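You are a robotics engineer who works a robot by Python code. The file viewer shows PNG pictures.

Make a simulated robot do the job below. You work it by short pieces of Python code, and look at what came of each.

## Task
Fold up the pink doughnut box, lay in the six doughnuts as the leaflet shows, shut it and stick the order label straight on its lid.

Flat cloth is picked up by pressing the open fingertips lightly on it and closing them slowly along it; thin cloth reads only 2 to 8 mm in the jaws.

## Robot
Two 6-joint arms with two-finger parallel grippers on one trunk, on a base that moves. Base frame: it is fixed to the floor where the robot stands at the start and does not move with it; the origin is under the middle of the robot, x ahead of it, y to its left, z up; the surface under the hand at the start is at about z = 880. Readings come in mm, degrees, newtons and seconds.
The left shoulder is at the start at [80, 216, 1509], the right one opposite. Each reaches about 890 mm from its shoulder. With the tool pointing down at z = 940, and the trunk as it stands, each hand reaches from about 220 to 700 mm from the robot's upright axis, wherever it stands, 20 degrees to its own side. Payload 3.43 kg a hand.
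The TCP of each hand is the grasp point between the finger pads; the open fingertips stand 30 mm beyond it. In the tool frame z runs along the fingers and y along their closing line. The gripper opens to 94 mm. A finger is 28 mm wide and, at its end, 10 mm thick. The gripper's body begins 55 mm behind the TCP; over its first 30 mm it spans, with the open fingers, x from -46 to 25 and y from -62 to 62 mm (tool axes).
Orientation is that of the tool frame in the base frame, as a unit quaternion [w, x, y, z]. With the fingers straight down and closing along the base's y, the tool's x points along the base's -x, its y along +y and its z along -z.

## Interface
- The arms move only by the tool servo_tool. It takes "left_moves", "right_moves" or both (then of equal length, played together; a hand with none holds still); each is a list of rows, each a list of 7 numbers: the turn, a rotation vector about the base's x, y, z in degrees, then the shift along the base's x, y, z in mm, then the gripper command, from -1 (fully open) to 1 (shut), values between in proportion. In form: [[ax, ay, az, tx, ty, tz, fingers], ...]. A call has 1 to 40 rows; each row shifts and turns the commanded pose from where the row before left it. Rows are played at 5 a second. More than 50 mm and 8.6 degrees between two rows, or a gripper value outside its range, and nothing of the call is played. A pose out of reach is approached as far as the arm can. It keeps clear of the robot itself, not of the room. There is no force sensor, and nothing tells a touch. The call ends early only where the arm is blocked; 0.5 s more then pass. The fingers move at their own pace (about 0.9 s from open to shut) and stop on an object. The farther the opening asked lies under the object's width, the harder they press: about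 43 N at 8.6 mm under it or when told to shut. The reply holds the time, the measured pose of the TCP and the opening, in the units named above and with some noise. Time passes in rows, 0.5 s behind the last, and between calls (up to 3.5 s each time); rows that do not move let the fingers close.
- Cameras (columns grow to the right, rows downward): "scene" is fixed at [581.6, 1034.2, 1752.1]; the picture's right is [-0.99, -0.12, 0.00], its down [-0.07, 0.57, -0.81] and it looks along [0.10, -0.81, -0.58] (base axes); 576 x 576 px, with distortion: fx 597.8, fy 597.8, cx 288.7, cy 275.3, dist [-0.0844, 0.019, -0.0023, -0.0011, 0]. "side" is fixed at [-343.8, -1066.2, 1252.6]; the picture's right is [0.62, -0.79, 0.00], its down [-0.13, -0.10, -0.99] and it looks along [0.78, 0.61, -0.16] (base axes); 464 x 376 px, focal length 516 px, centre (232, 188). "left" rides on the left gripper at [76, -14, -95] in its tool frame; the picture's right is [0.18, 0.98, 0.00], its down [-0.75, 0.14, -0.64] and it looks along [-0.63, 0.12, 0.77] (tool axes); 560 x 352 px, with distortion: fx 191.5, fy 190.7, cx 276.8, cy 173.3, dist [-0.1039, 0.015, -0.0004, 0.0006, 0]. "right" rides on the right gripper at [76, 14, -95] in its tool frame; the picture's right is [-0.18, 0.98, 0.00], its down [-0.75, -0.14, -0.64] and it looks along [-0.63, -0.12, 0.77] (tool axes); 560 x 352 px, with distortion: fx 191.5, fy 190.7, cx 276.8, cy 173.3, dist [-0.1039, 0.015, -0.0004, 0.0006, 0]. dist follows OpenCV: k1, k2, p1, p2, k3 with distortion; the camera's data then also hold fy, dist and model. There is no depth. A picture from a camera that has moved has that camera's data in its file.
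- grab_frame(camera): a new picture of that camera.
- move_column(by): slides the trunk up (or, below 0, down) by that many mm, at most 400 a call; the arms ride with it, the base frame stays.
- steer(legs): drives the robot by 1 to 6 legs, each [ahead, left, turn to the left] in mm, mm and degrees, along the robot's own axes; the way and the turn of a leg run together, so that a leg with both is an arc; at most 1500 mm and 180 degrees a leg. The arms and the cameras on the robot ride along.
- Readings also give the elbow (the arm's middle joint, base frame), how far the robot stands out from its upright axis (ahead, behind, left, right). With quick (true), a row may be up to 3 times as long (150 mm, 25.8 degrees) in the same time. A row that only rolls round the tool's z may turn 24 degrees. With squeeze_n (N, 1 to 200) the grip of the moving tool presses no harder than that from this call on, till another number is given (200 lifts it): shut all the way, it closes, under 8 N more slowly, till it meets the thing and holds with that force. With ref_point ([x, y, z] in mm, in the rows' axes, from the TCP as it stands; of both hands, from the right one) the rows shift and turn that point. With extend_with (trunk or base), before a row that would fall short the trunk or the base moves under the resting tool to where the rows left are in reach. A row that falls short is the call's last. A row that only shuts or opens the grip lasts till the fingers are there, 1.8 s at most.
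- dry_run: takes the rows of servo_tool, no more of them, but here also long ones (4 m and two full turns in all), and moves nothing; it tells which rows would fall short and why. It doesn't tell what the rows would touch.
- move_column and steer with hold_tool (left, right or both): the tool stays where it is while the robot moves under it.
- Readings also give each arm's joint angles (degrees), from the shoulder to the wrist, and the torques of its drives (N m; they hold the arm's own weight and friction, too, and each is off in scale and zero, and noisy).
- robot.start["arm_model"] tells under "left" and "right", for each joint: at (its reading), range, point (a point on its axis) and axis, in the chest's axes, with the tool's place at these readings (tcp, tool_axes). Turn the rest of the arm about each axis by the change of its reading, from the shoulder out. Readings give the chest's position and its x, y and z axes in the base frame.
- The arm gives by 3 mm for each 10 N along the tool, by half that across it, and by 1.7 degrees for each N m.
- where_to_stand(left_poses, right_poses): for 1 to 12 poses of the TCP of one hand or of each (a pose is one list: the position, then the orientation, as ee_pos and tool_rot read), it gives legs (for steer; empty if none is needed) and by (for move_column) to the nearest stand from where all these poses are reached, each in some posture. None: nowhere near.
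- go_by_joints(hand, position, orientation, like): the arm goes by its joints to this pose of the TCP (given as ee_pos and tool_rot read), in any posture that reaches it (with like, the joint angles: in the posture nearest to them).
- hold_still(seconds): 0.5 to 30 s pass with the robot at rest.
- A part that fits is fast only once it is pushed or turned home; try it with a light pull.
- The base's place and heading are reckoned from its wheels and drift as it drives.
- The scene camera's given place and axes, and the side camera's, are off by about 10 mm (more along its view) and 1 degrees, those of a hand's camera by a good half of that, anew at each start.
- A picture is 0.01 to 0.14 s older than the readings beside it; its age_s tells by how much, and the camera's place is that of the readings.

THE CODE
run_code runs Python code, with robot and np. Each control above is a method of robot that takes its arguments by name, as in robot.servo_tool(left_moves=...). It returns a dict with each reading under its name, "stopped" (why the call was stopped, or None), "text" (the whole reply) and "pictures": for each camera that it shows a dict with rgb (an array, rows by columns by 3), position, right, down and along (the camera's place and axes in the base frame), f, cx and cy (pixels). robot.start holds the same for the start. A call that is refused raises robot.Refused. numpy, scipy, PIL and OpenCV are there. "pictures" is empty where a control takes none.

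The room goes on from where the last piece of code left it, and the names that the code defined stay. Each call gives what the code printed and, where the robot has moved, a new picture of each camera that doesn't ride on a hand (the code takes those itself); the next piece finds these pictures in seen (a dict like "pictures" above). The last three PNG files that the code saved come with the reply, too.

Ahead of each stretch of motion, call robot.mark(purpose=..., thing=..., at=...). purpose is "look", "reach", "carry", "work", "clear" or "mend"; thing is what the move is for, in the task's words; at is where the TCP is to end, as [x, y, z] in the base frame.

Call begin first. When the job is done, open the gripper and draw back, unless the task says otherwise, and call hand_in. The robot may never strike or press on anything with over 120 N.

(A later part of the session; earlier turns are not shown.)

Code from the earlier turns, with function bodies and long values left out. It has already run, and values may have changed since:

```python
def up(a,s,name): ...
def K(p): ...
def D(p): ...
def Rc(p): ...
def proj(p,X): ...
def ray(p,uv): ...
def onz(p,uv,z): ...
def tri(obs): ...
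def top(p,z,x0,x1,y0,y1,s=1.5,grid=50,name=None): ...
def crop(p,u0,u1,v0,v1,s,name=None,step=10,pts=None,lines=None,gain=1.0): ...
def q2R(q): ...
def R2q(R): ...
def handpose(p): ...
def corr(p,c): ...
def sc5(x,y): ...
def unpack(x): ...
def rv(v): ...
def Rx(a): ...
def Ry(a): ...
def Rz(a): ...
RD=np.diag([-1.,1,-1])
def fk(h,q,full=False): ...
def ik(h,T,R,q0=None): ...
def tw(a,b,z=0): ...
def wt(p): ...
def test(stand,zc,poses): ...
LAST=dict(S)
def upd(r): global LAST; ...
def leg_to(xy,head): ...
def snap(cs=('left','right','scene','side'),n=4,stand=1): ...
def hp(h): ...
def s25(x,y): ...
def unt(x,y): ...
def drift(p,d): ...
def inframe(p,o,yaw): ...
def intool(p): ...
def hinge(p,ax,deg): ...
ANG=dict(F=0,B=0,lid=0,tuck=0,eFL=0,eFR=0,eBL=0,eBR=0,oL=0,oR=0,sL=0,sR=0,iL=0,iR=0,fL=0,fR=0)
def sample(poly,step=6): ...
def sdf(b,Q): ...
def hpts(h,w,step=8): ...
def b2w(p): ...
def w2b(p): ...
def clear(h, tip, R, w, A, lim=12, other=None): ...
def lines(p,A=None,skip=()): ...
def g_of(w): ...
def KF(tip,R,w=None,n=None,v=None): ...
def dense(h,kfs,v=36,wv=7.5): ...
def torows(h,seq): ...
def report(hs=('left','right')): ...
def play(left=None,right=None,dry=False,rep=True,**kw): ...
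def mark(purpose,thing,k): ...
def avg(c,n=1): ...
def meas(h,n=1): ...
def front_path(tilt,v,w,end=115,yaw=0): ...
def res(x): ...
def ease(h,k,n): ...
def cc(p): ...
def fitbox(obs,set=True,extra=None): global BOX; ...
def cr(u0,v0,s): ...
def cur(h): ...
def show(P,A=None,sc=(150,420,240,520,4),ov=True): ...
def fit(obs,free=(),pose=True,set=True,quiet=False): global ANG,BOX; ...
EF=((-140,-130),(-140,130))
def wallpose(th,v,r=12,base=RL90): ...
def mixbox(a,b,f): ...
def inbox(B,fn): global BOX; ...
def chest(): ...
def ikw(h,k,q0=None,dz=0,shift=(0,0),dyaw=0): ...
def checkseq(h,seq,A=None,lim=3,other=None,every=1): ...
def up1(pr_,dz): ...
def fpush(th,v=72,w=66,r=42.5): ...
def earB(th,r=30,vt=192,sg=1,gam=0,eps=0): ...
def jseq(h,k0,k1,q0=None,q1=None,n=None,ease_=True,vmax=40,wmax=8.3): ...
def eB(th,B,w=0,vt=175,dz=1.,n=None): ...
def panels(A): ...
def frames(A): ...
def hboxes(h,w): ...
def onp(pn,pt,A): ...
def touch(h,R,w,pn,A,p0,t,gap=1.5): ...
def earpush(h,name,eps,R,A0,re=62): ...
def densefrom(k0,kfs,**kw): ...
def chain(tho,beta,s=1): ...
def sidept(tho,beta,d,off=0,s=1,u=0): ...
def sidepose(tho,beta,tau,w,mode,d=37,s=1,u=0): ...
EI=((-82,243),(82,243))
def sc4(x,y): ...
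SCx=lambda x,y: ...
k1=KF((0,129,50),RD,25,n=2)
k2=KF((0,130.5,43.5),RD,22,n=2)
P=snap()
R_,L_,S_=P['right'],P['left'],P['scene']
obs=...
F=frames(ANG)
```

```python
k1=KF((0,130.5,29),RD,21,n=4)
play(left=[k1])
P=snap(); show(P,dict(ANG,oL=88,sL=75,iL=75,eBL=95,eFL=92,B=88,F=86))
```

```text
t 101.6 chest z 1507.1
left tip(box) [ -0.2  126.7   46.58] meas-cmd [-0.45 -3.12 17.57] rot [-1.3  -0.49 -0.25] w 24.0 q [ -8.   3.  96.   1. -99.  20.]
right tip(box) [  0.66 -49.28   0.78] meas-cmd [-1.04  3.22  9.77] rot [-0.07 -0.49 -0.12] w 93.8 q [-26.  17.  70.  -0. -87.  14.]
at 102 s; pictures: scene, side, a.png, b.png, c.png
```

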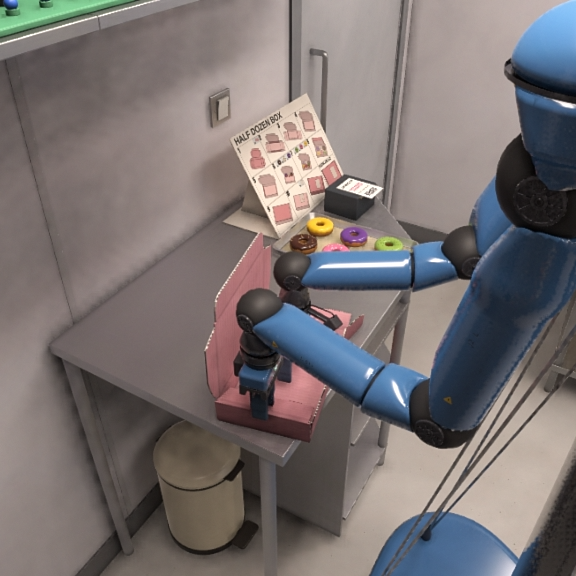

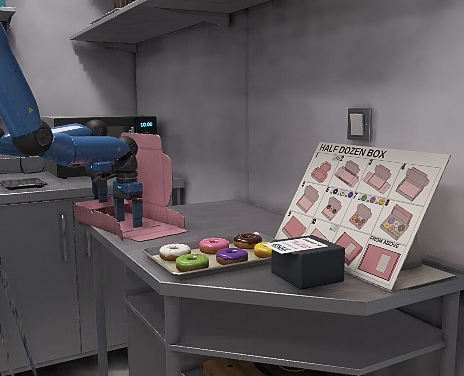

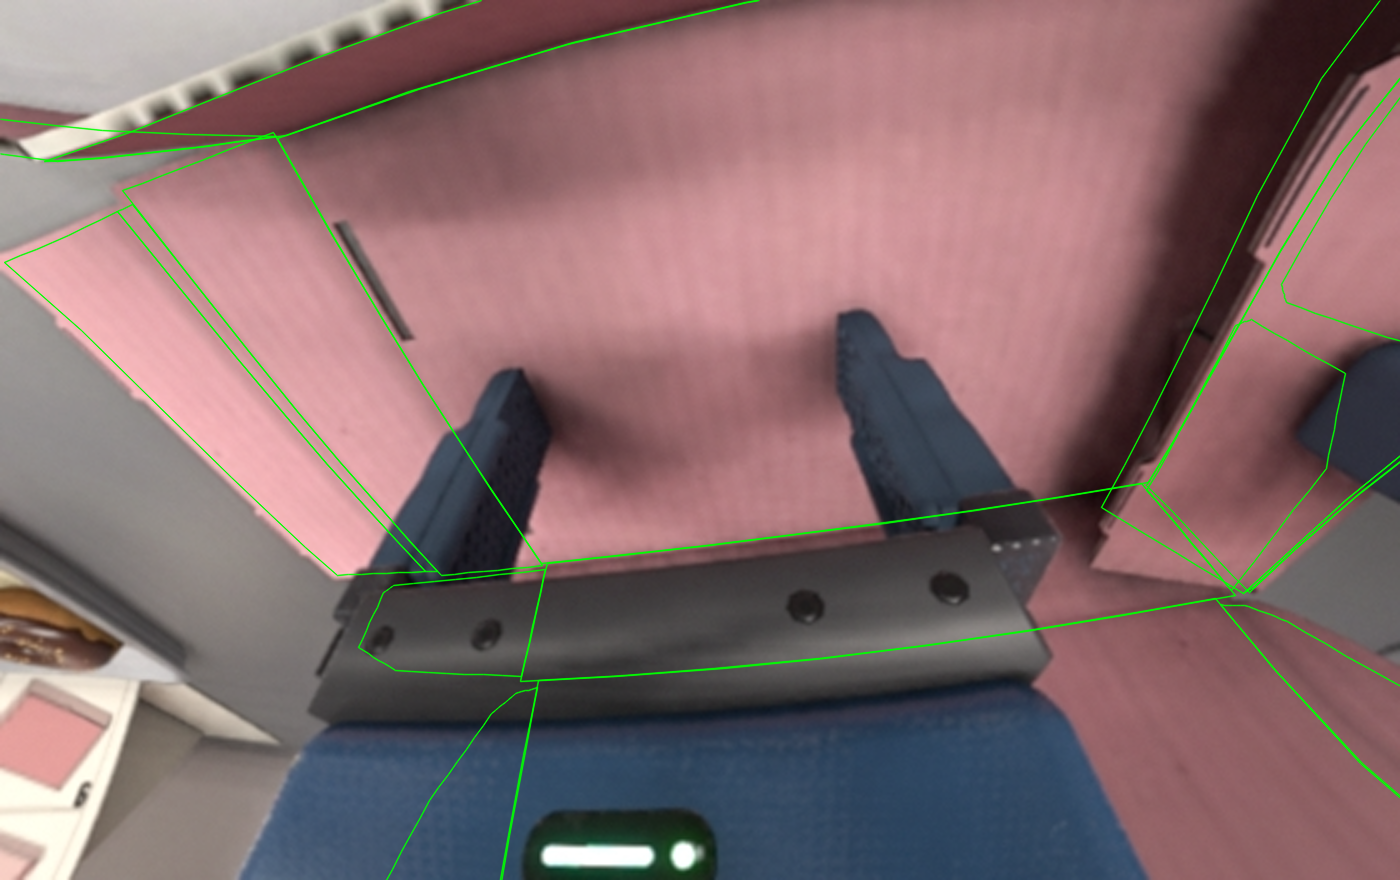

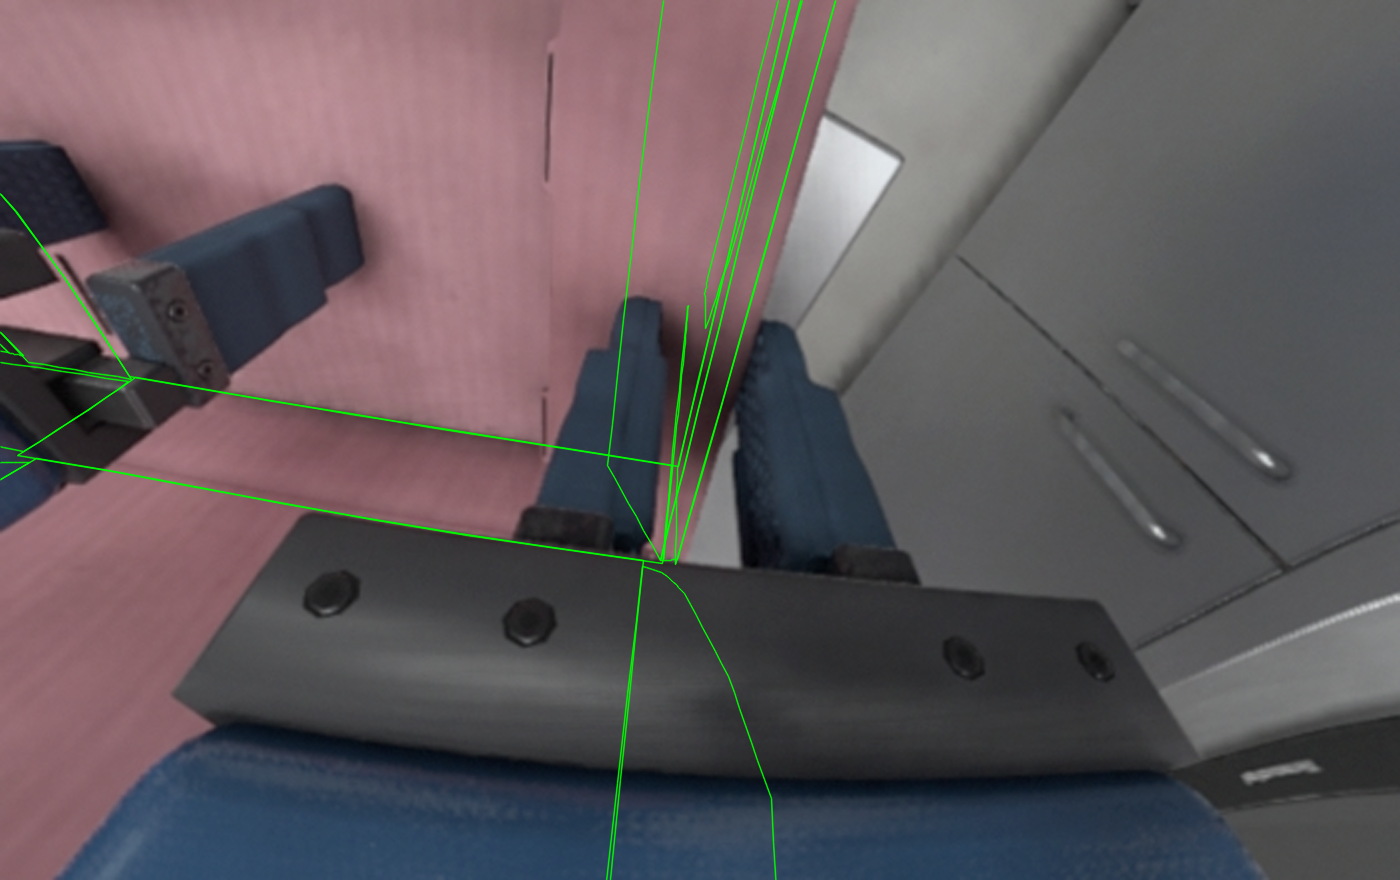

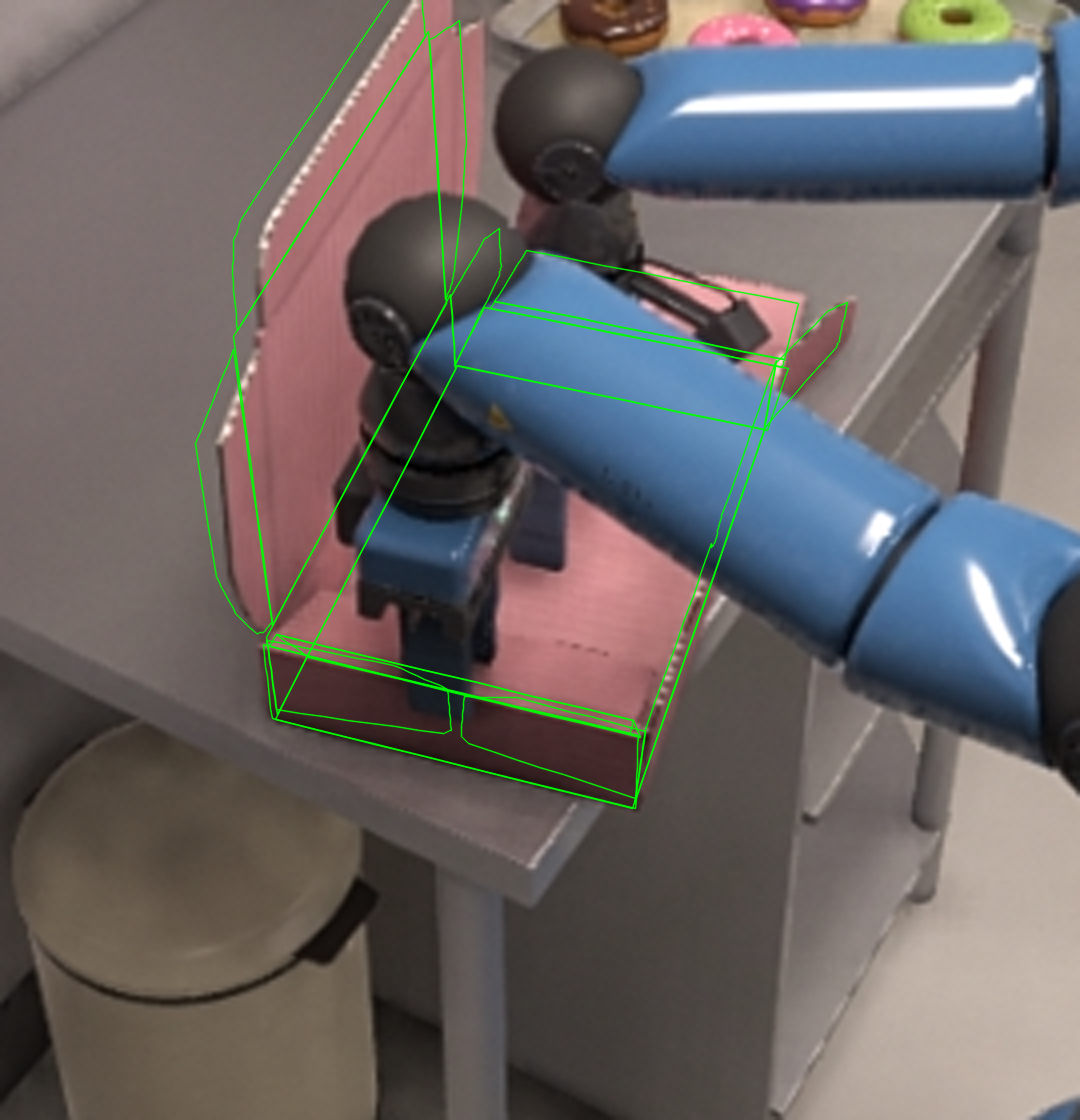

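```python
R_,L_,S_=P['right'],P['left'],P['scene']
crop(P['right'],420,560,60,250,7,'a.png',step=10,gain=2.6)
obs=[(R_,'iL','iLB',s25(1092,566)),(R_,'iL',EI,s25(1250,285)),(R_,'iL',EI,s25(1200,380)),(R_,'eBL',(93,213),s25(1186,320)),
(S_,'oL',(89,186),SCx(262,648)),(S_,'oL',(-89,186),SCx(637,738)),(S_,'fL',(293,167),SCx(220,442)),(S_,'fR',(293,-167),SCx(482,22)),
(R_,'F',EF,s25(200,95)),(R_,'F',EF,s25(400,20)),(L_,'iL',EI,s25(550,250)),(L_,'iL',EI,s25(560,15))]
fit(obs,('oL','sL','eBL','B','F'),pose=False)
F=frames(ANG)
for n,p in (('oL',(0,186)),('sL',(0,192.5)),('iL',(0,243)),('eBL',(123,215)),('eBL',(134,190)),('eBL',(95,215)),('eBL',(91.5,211))): print(n,p,(F[n]@np.array([*p,1.5,1]))[:3].round(1))
print(LAST.keys())
```

```text
box table frame [  92.77 -161.24] 12.94 {'oL': 87.9, 'sL': 58.2, 'eBL': 104.6, 'B': 91.4, 'F': 85.2} sd [0.  0.  0.  0.5 0.7 0.7 0.4 0.4]
  res [-0.3 -0.4  0.6  0.3  0.3  2.2  0.1 -0.9  0.2 -0.7  0.6  1.7 -0.2  0.5 -0.3  0.2  0.4 -0.2]
oL (0, 186) [  0.  133.8  53.4]
sL (0, 192.5) [  0.  128.9  56.1]
iL (0, 243) [ 0.  83.7 35.8]
eBL (123, 215) [  4.7 107.5  33.9]
eBL (134, 190) [ 28.6 113.8  45.5]
eBL (95, 215) [  5.4 107.5   5.9]
eBL (91.5, 211) [  9.3 108.5   2.5]
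dict_keys(['stopped', 'text', 't', 'left_ee_pos', 'left_tool_rot', 'left_gripper_width', 'left_joint angles', 'left_joint torques', 'left_elbow', 'right_ee_pos', 'right_tool_rot', 'right_gripper_width', 'right_joint angles', 'right_joint torques', 'right_elbow', "left joints allow a turn about the tool's z of", 'trunk travel left (down, up)', 'robot x, y, heading', 'stands out', 'chest position', 'chest axes', 'pictures'])
at 102 s; pictures: a.png
```

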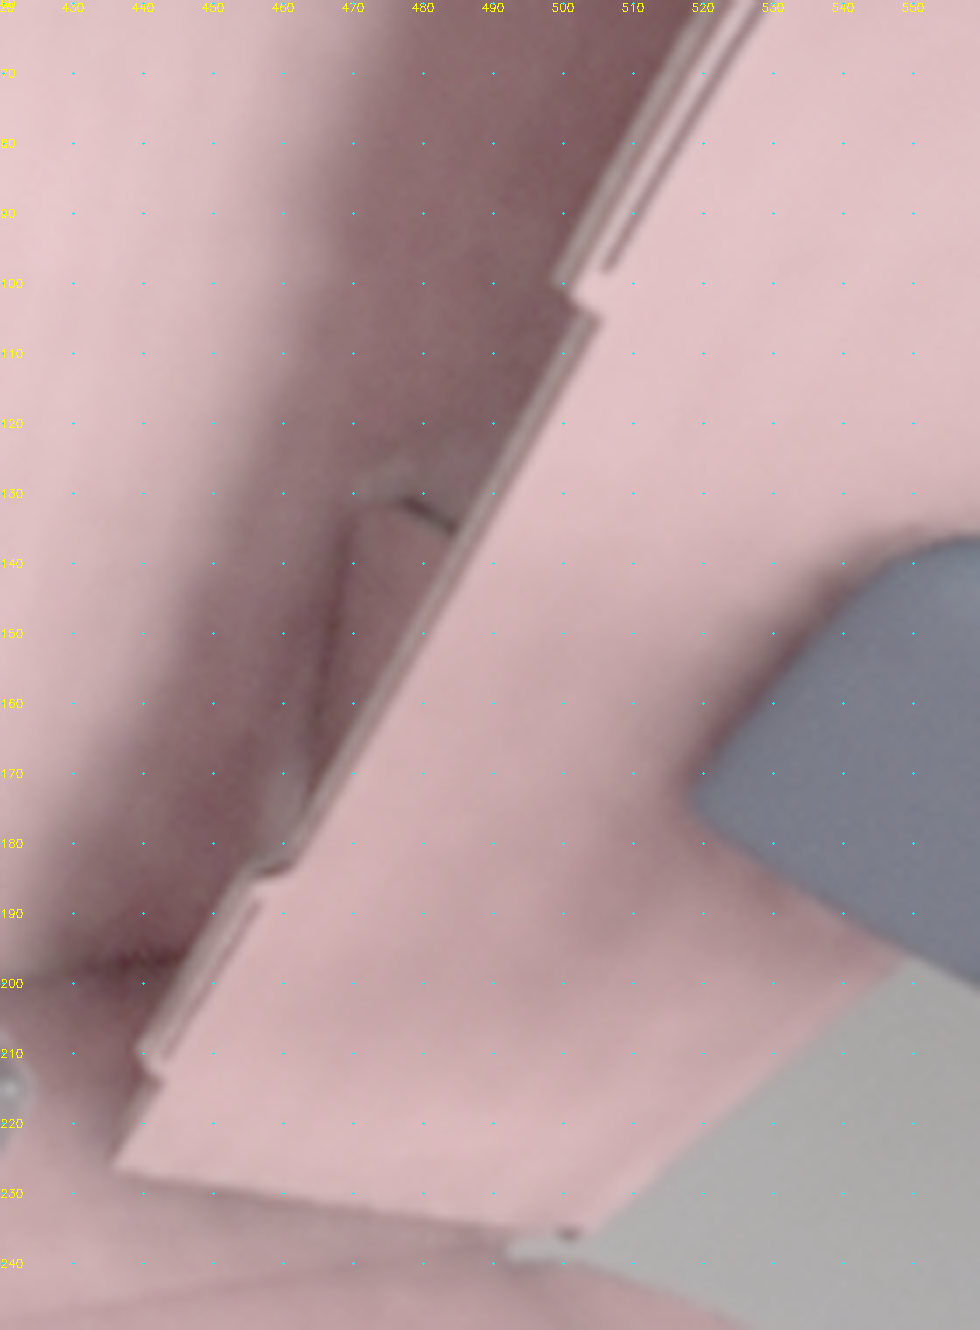

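```python
k1=KF((0,130.5,44),RD,27,n=2); k2=KF((0,142,42),RD,27,n=4)
mark('mend','left side wall of the box',k2)
play(left=[k1,k2])
P=snap(); show(P,dict(ANG,oL=76,sL=62,iL=56,eBL=93,eFL=88,B=88,F=85))
```

```text
t 103.1 chest z 1506.5
left tip(box) [  2.5  132.62  48.35] meas-cmd [ 2.34 -8.52  6.33] rot [-1.64 -0.3  -0.06] w 29.1 q [ -6.   2.  98.   2. -99.  19.]
right tip(box) [  0.42 -49.85   1.2 ] meas-cmd [-1.14  2.63 10.2 ] rot [-0.04 -0.22 -0.03] w 93.3 q [-26.  17.  70.  -0. -87.  14.]
at 104 s; pictures: scene, side, a.png, b.png, c.png
```

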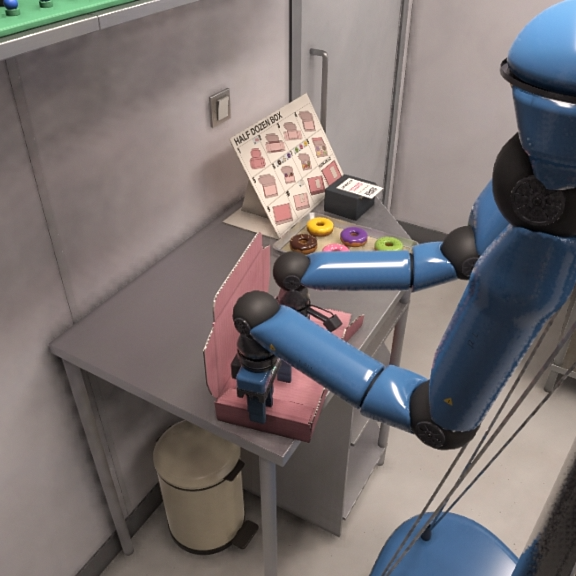

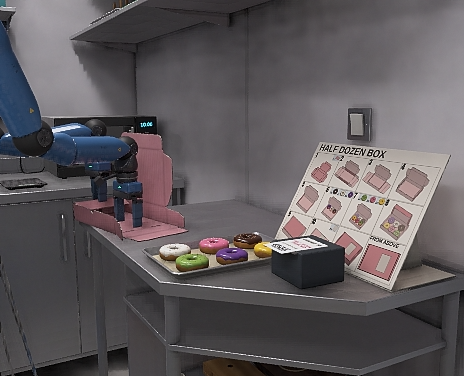

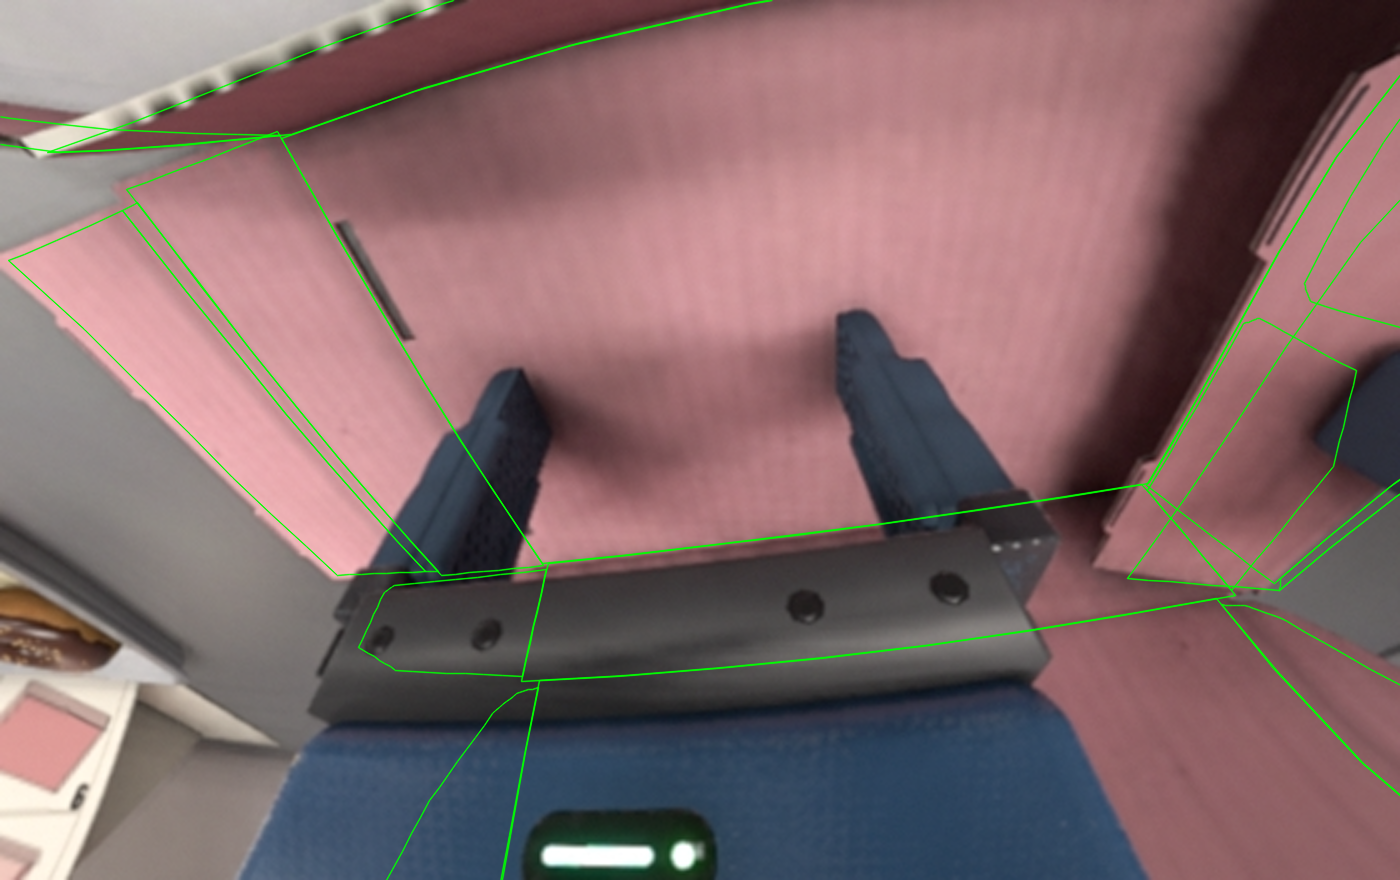

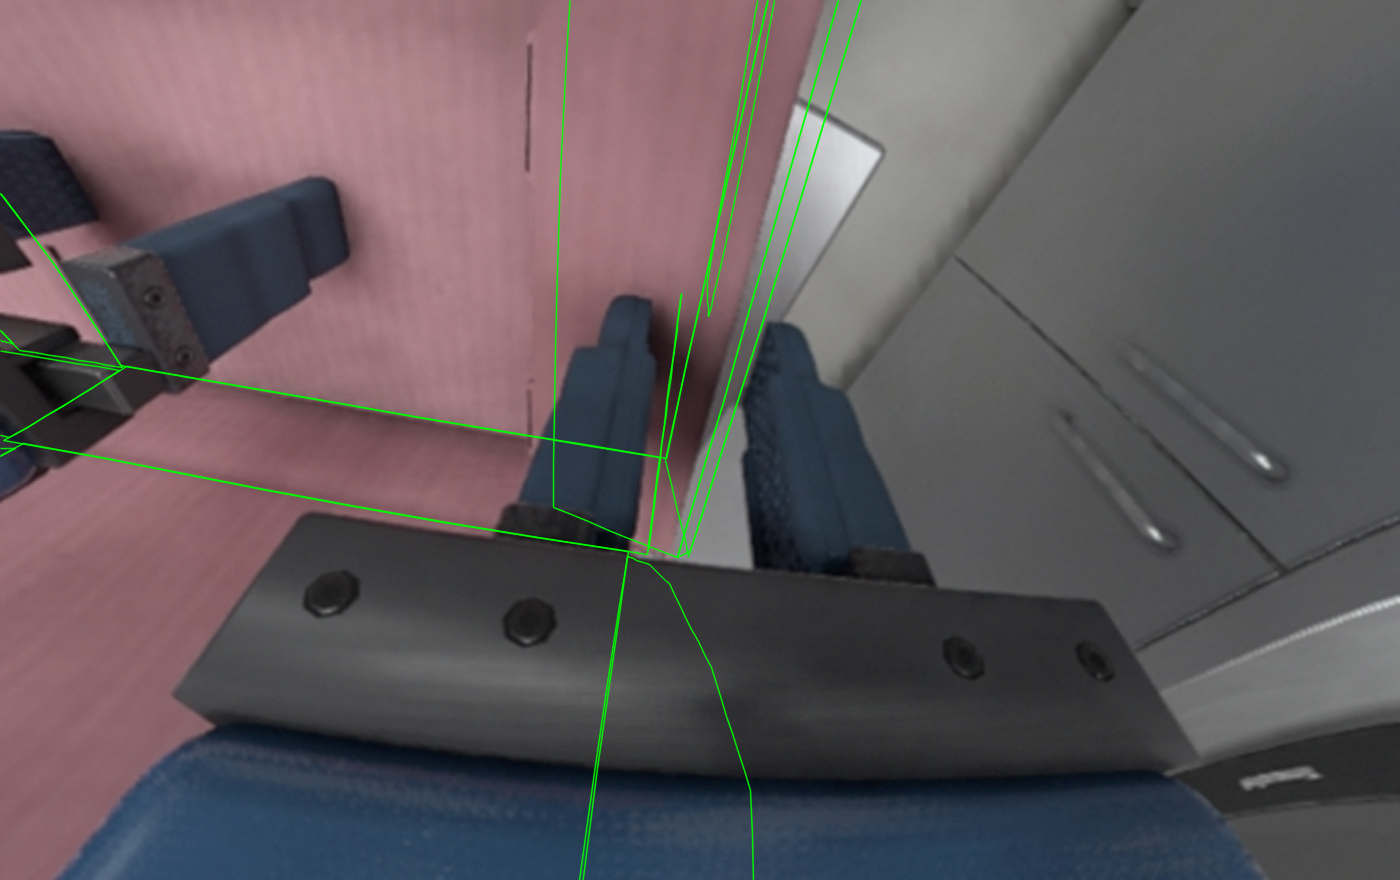

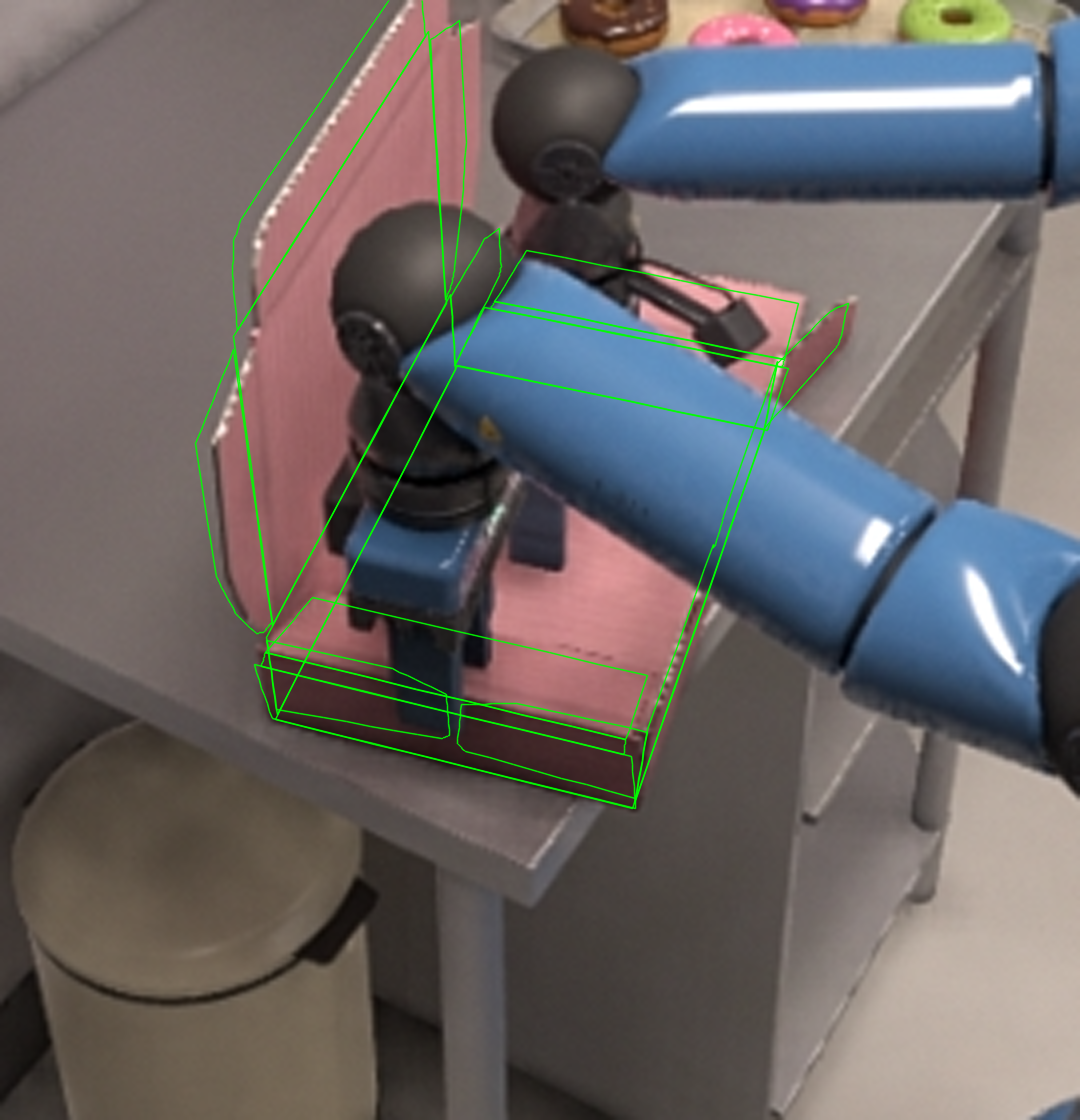

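```python
k2=KF((-2,151,42),RD,27,n=3)
play(left=[k2])
P=snap(); show(P,dict(ANG,oL=76,sL=62,iL=60,eBL=93,eFL=88,B=88,F=85))
```

```text
t 104.7 chest z 1505.9
left tip(box) [  1.55 140.95  50.95] meas-cmd [ 3.16 -8.91  8.93] rot [-2.18 -0.74  0.14] w 29.8 q [ -5.   2.  99.   2. -99.  18.]
right tip(box) [  0.51 -49.71   1.2 ] meas-cmd [-1.05  2.77 10.2 ] rot [-0.02 -0.22 -0.03] w 93.3 q [-27.  17.  70.  -0. -87.  14.]
at 105 s; pictures: scene, side, a.png, b.png, c.png
```

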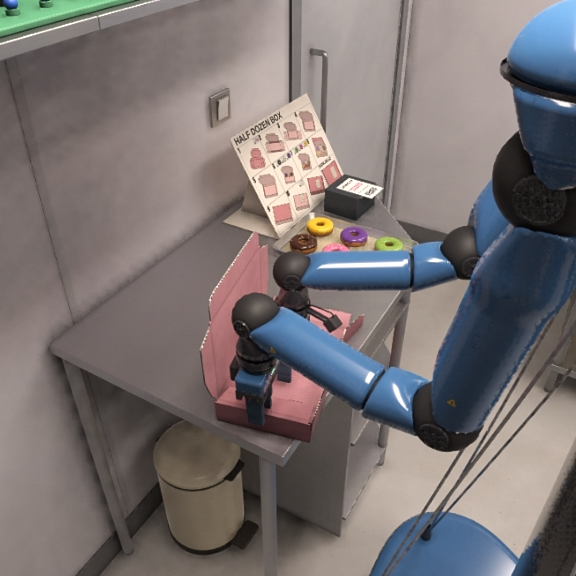

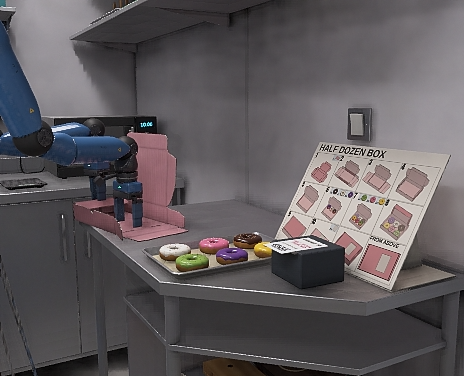

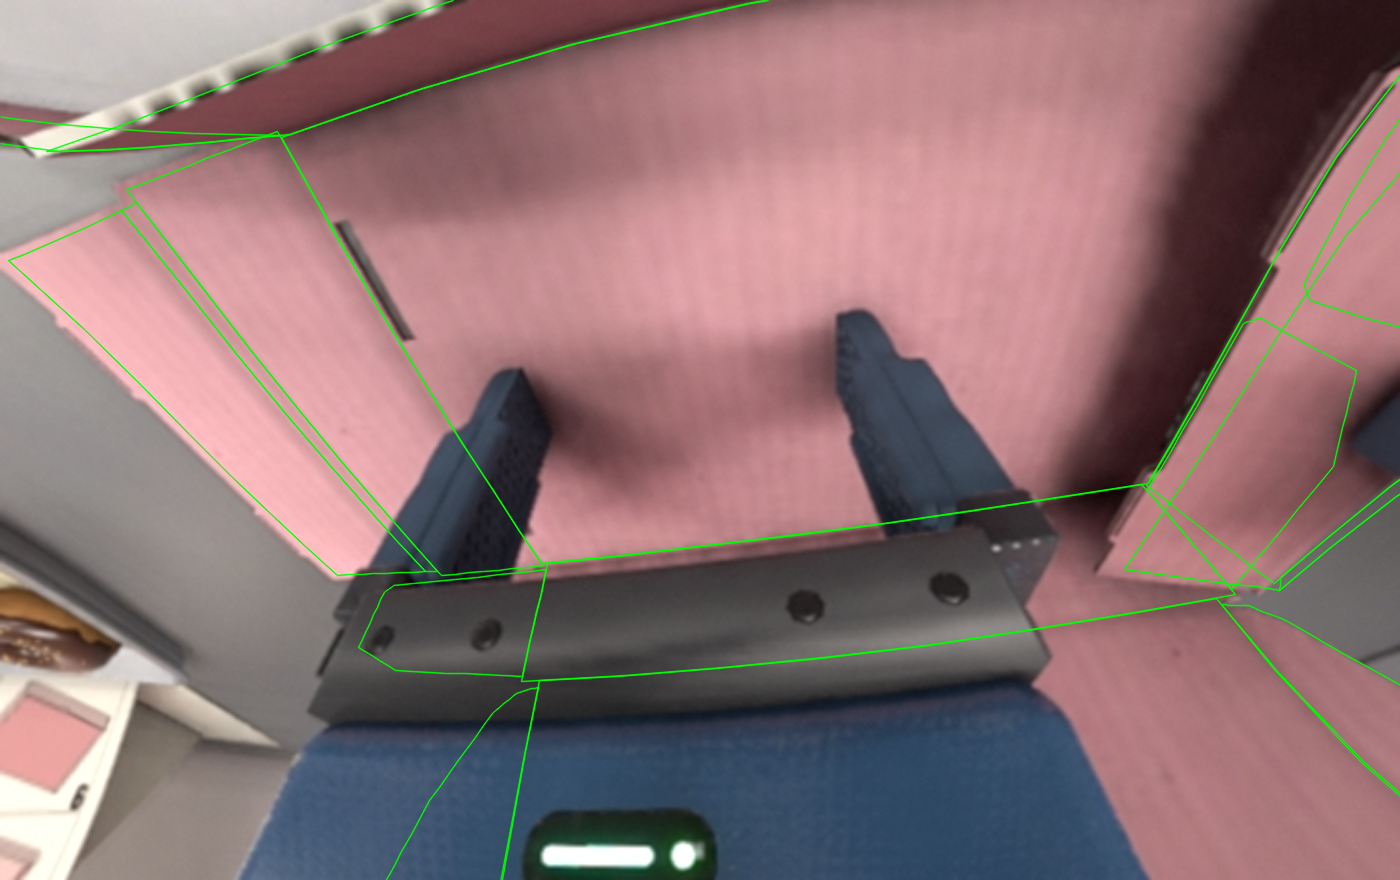

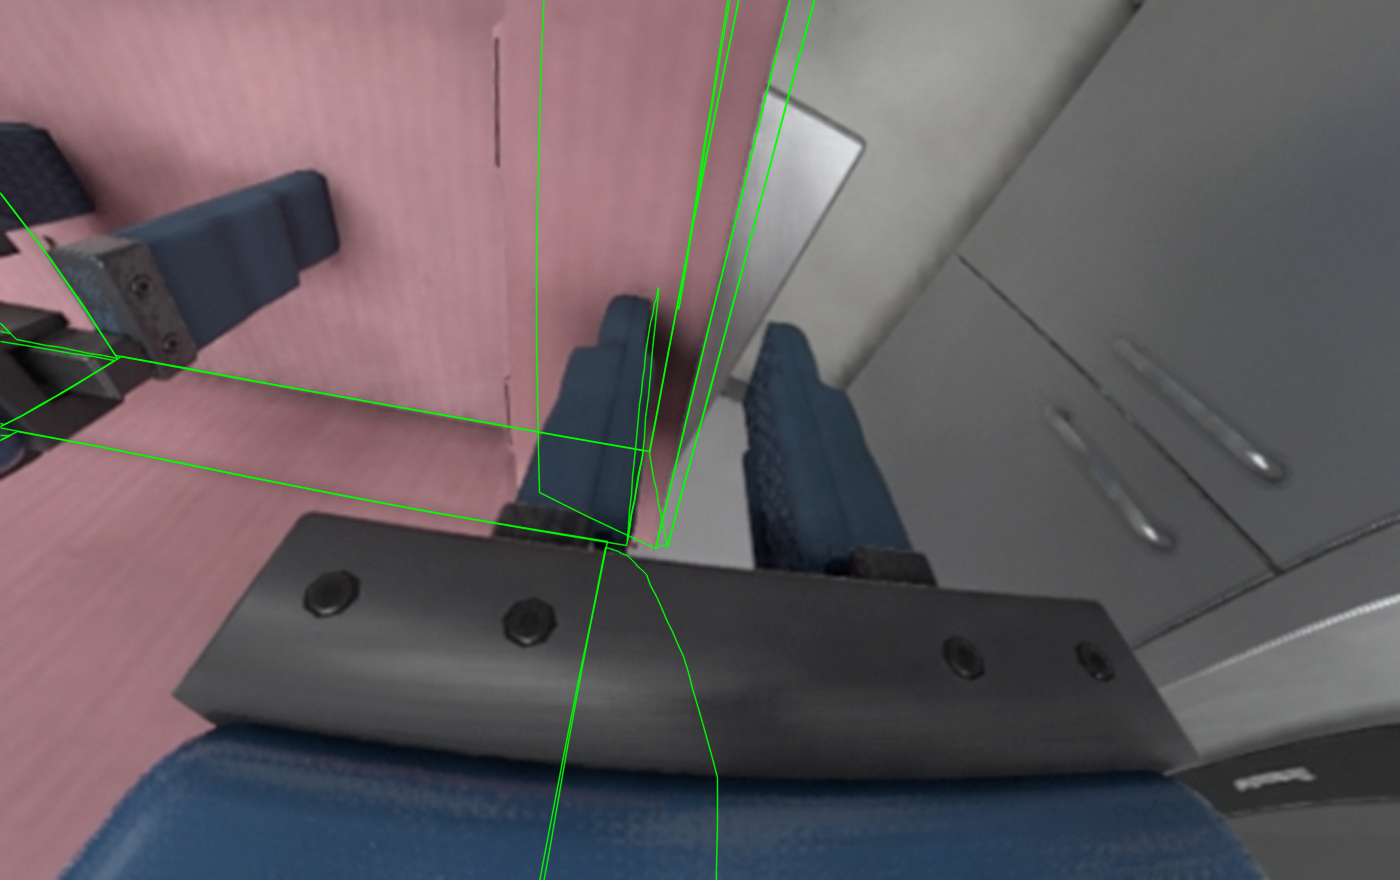

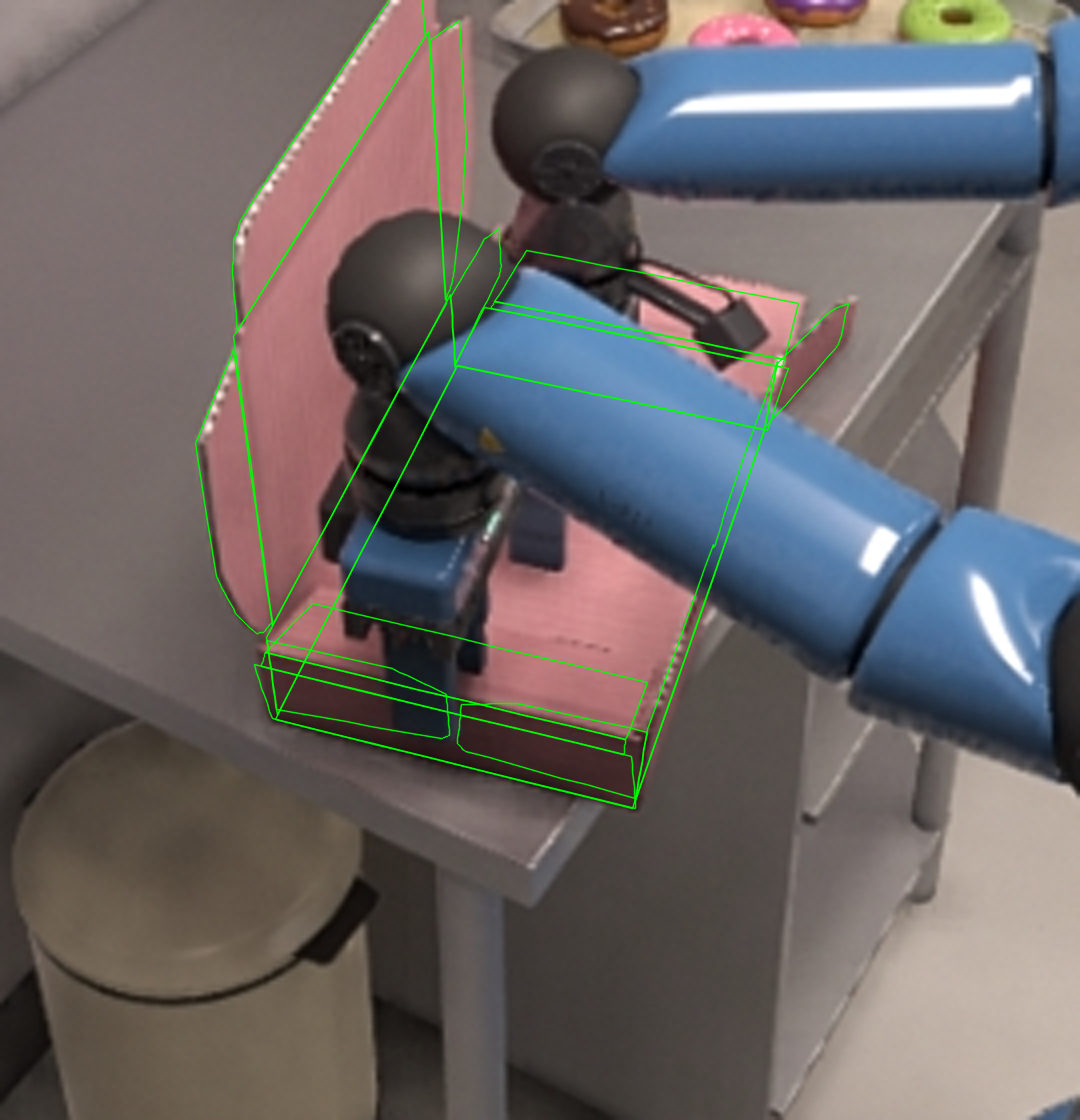

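```python
R_,L_,S_=P['right'],P['left'],P['scene']
crop(P['right'],420,560,60,250,7,'a.png',step=10,gain=2.6)
obs=[(R_,'iL','iLB',s25(1097,573)),(R_,'iL',EI,s25(1262,292)),(R_,'iL',EI,s25(1172,445)),
(S_,'oL',(89,186),SCx(260,650)),(S_,'oL',(-89,186),SCx(636,740)),(S_,'fL',(293,167),SCx(200,442)),(S_,'fR',(293,-167),SCx(468,18)),
(R_,'F',EF,s25(200,90)),(R_,'F',EF,s25(400,16)),(L_,'iL',EI,s25(505,250)),(L_,'iL',EI,s25(505,10))]
fit(obs,('oL','sL','B','F'),pose=False)
F=frames(ANG)
for n,p in (('oL',(0,186)),('sL',(0,192.5)),('iL',(0,243))): print(n,p,(F[n]@np.array([*p,1.5,1]))[:3].round(1))
crop(P['scene'],200,330,380,450,10,'b.png',step=0,gain=1.5)
crop(P['left'],180,340,0,240,5,'c.png',step=0,gain=1.3,lines=lines(P['left'],None))
```

```text
box table frame [  92.77 -161.24] 12.94 {'oL': 86.3, 'sL': 57.2, 'B': 88.8, 'F': 84.7} sd [0.  0.  0.  0.5 0.8 0.5 0.4]
  res [ 0.2 -1.3  0.1  0.7  0.3 -0.8  0.2 -0.6  0.4  0.6 -1.   0.8 -0.4  0.3  0.3 -0.5]
oL (0, 186) [  0.  135.4  53.4]
sL (0, 192.5) [  0.  130.6  56.3]
iL (0, 243) [ 0.  84.5 38. ]
at 105 s; pictures: a.png, b.png, c.png
```

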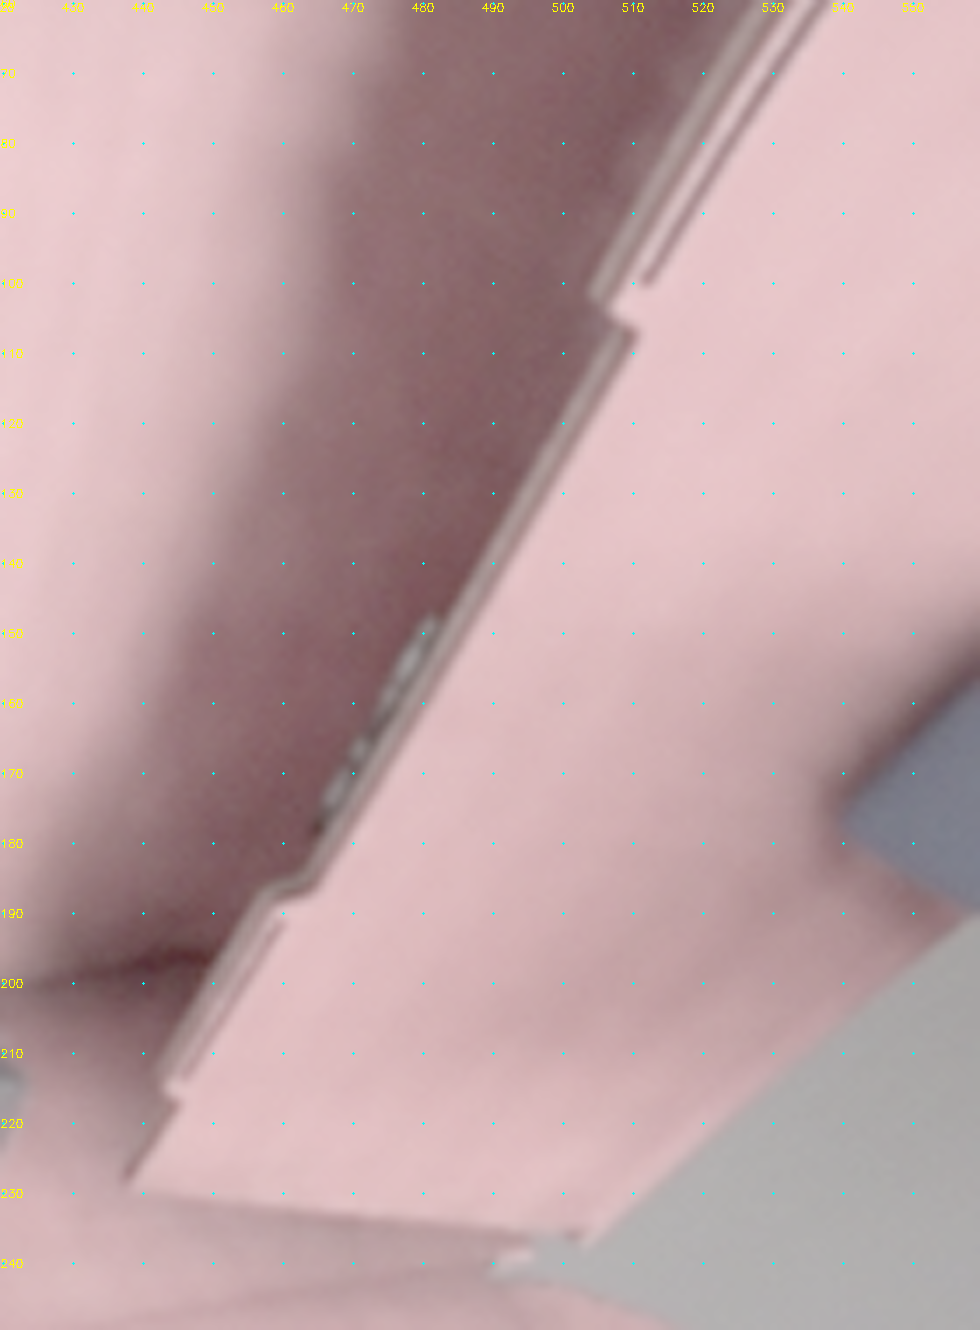

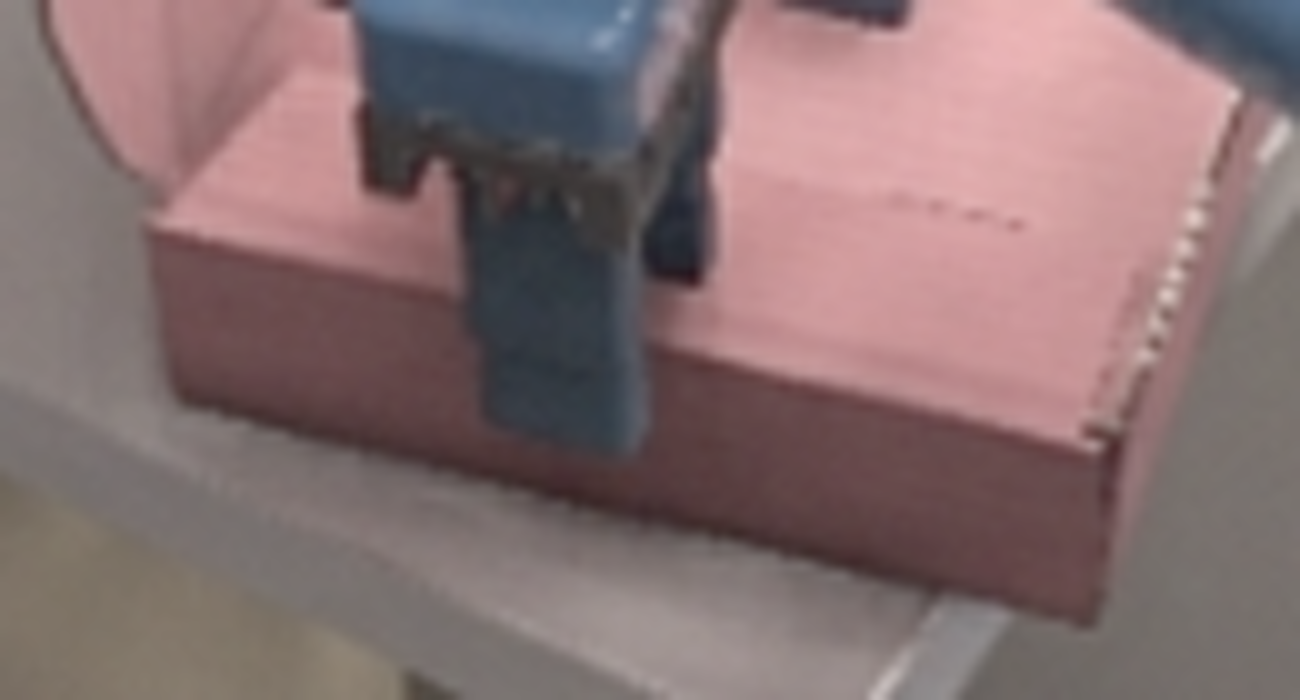

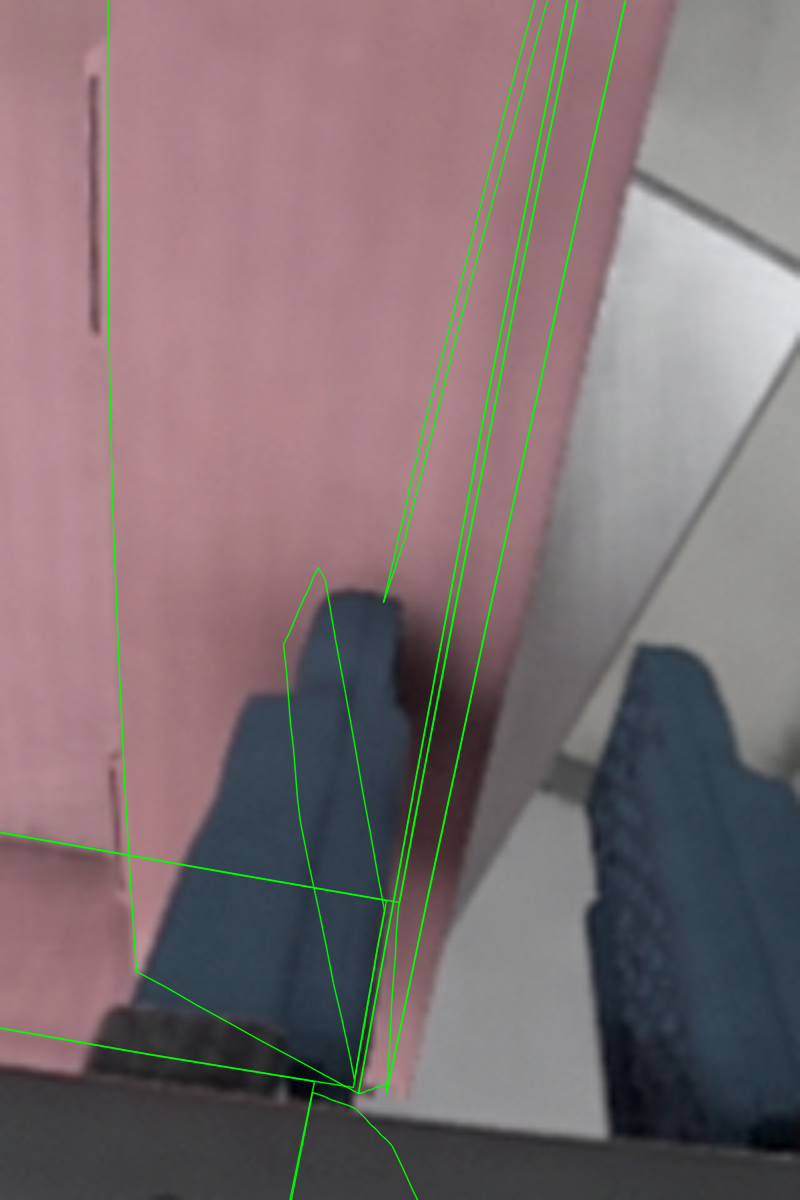

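```python
k1=KF((0,128,43),RD,27,n=3); k2=KF((0,127.5,24),RD,27,n=4)
mark('work','left side wall of the box',k2)
play(left=[k1,k2])
P=snap(); show(P,dict(ANG,oL=88,sL=72,iL=68,eBL=92,eFL=91,B=88,F=86))
```

```text
t 106.6 chest z 1504.9
left tip(box) [  0.57 126.19  27.02] meas-cmd [ 0.44 -1.05  3.02] rot [-0.49 -0.25  0.15] w 27.0 q [ -8.   3.  93.   0. -96.  21.]
right tip(box) [  0.49 -49.68   1.29] meas-cmd [-1.02  2.83 10.29] rot [-0.07 -0.13 -0.03] w 93.3 q [-26.  17.  70.   0. -87.  14.]
at 107 s; pictures: scene, side, a.png, b.png, c.png
```

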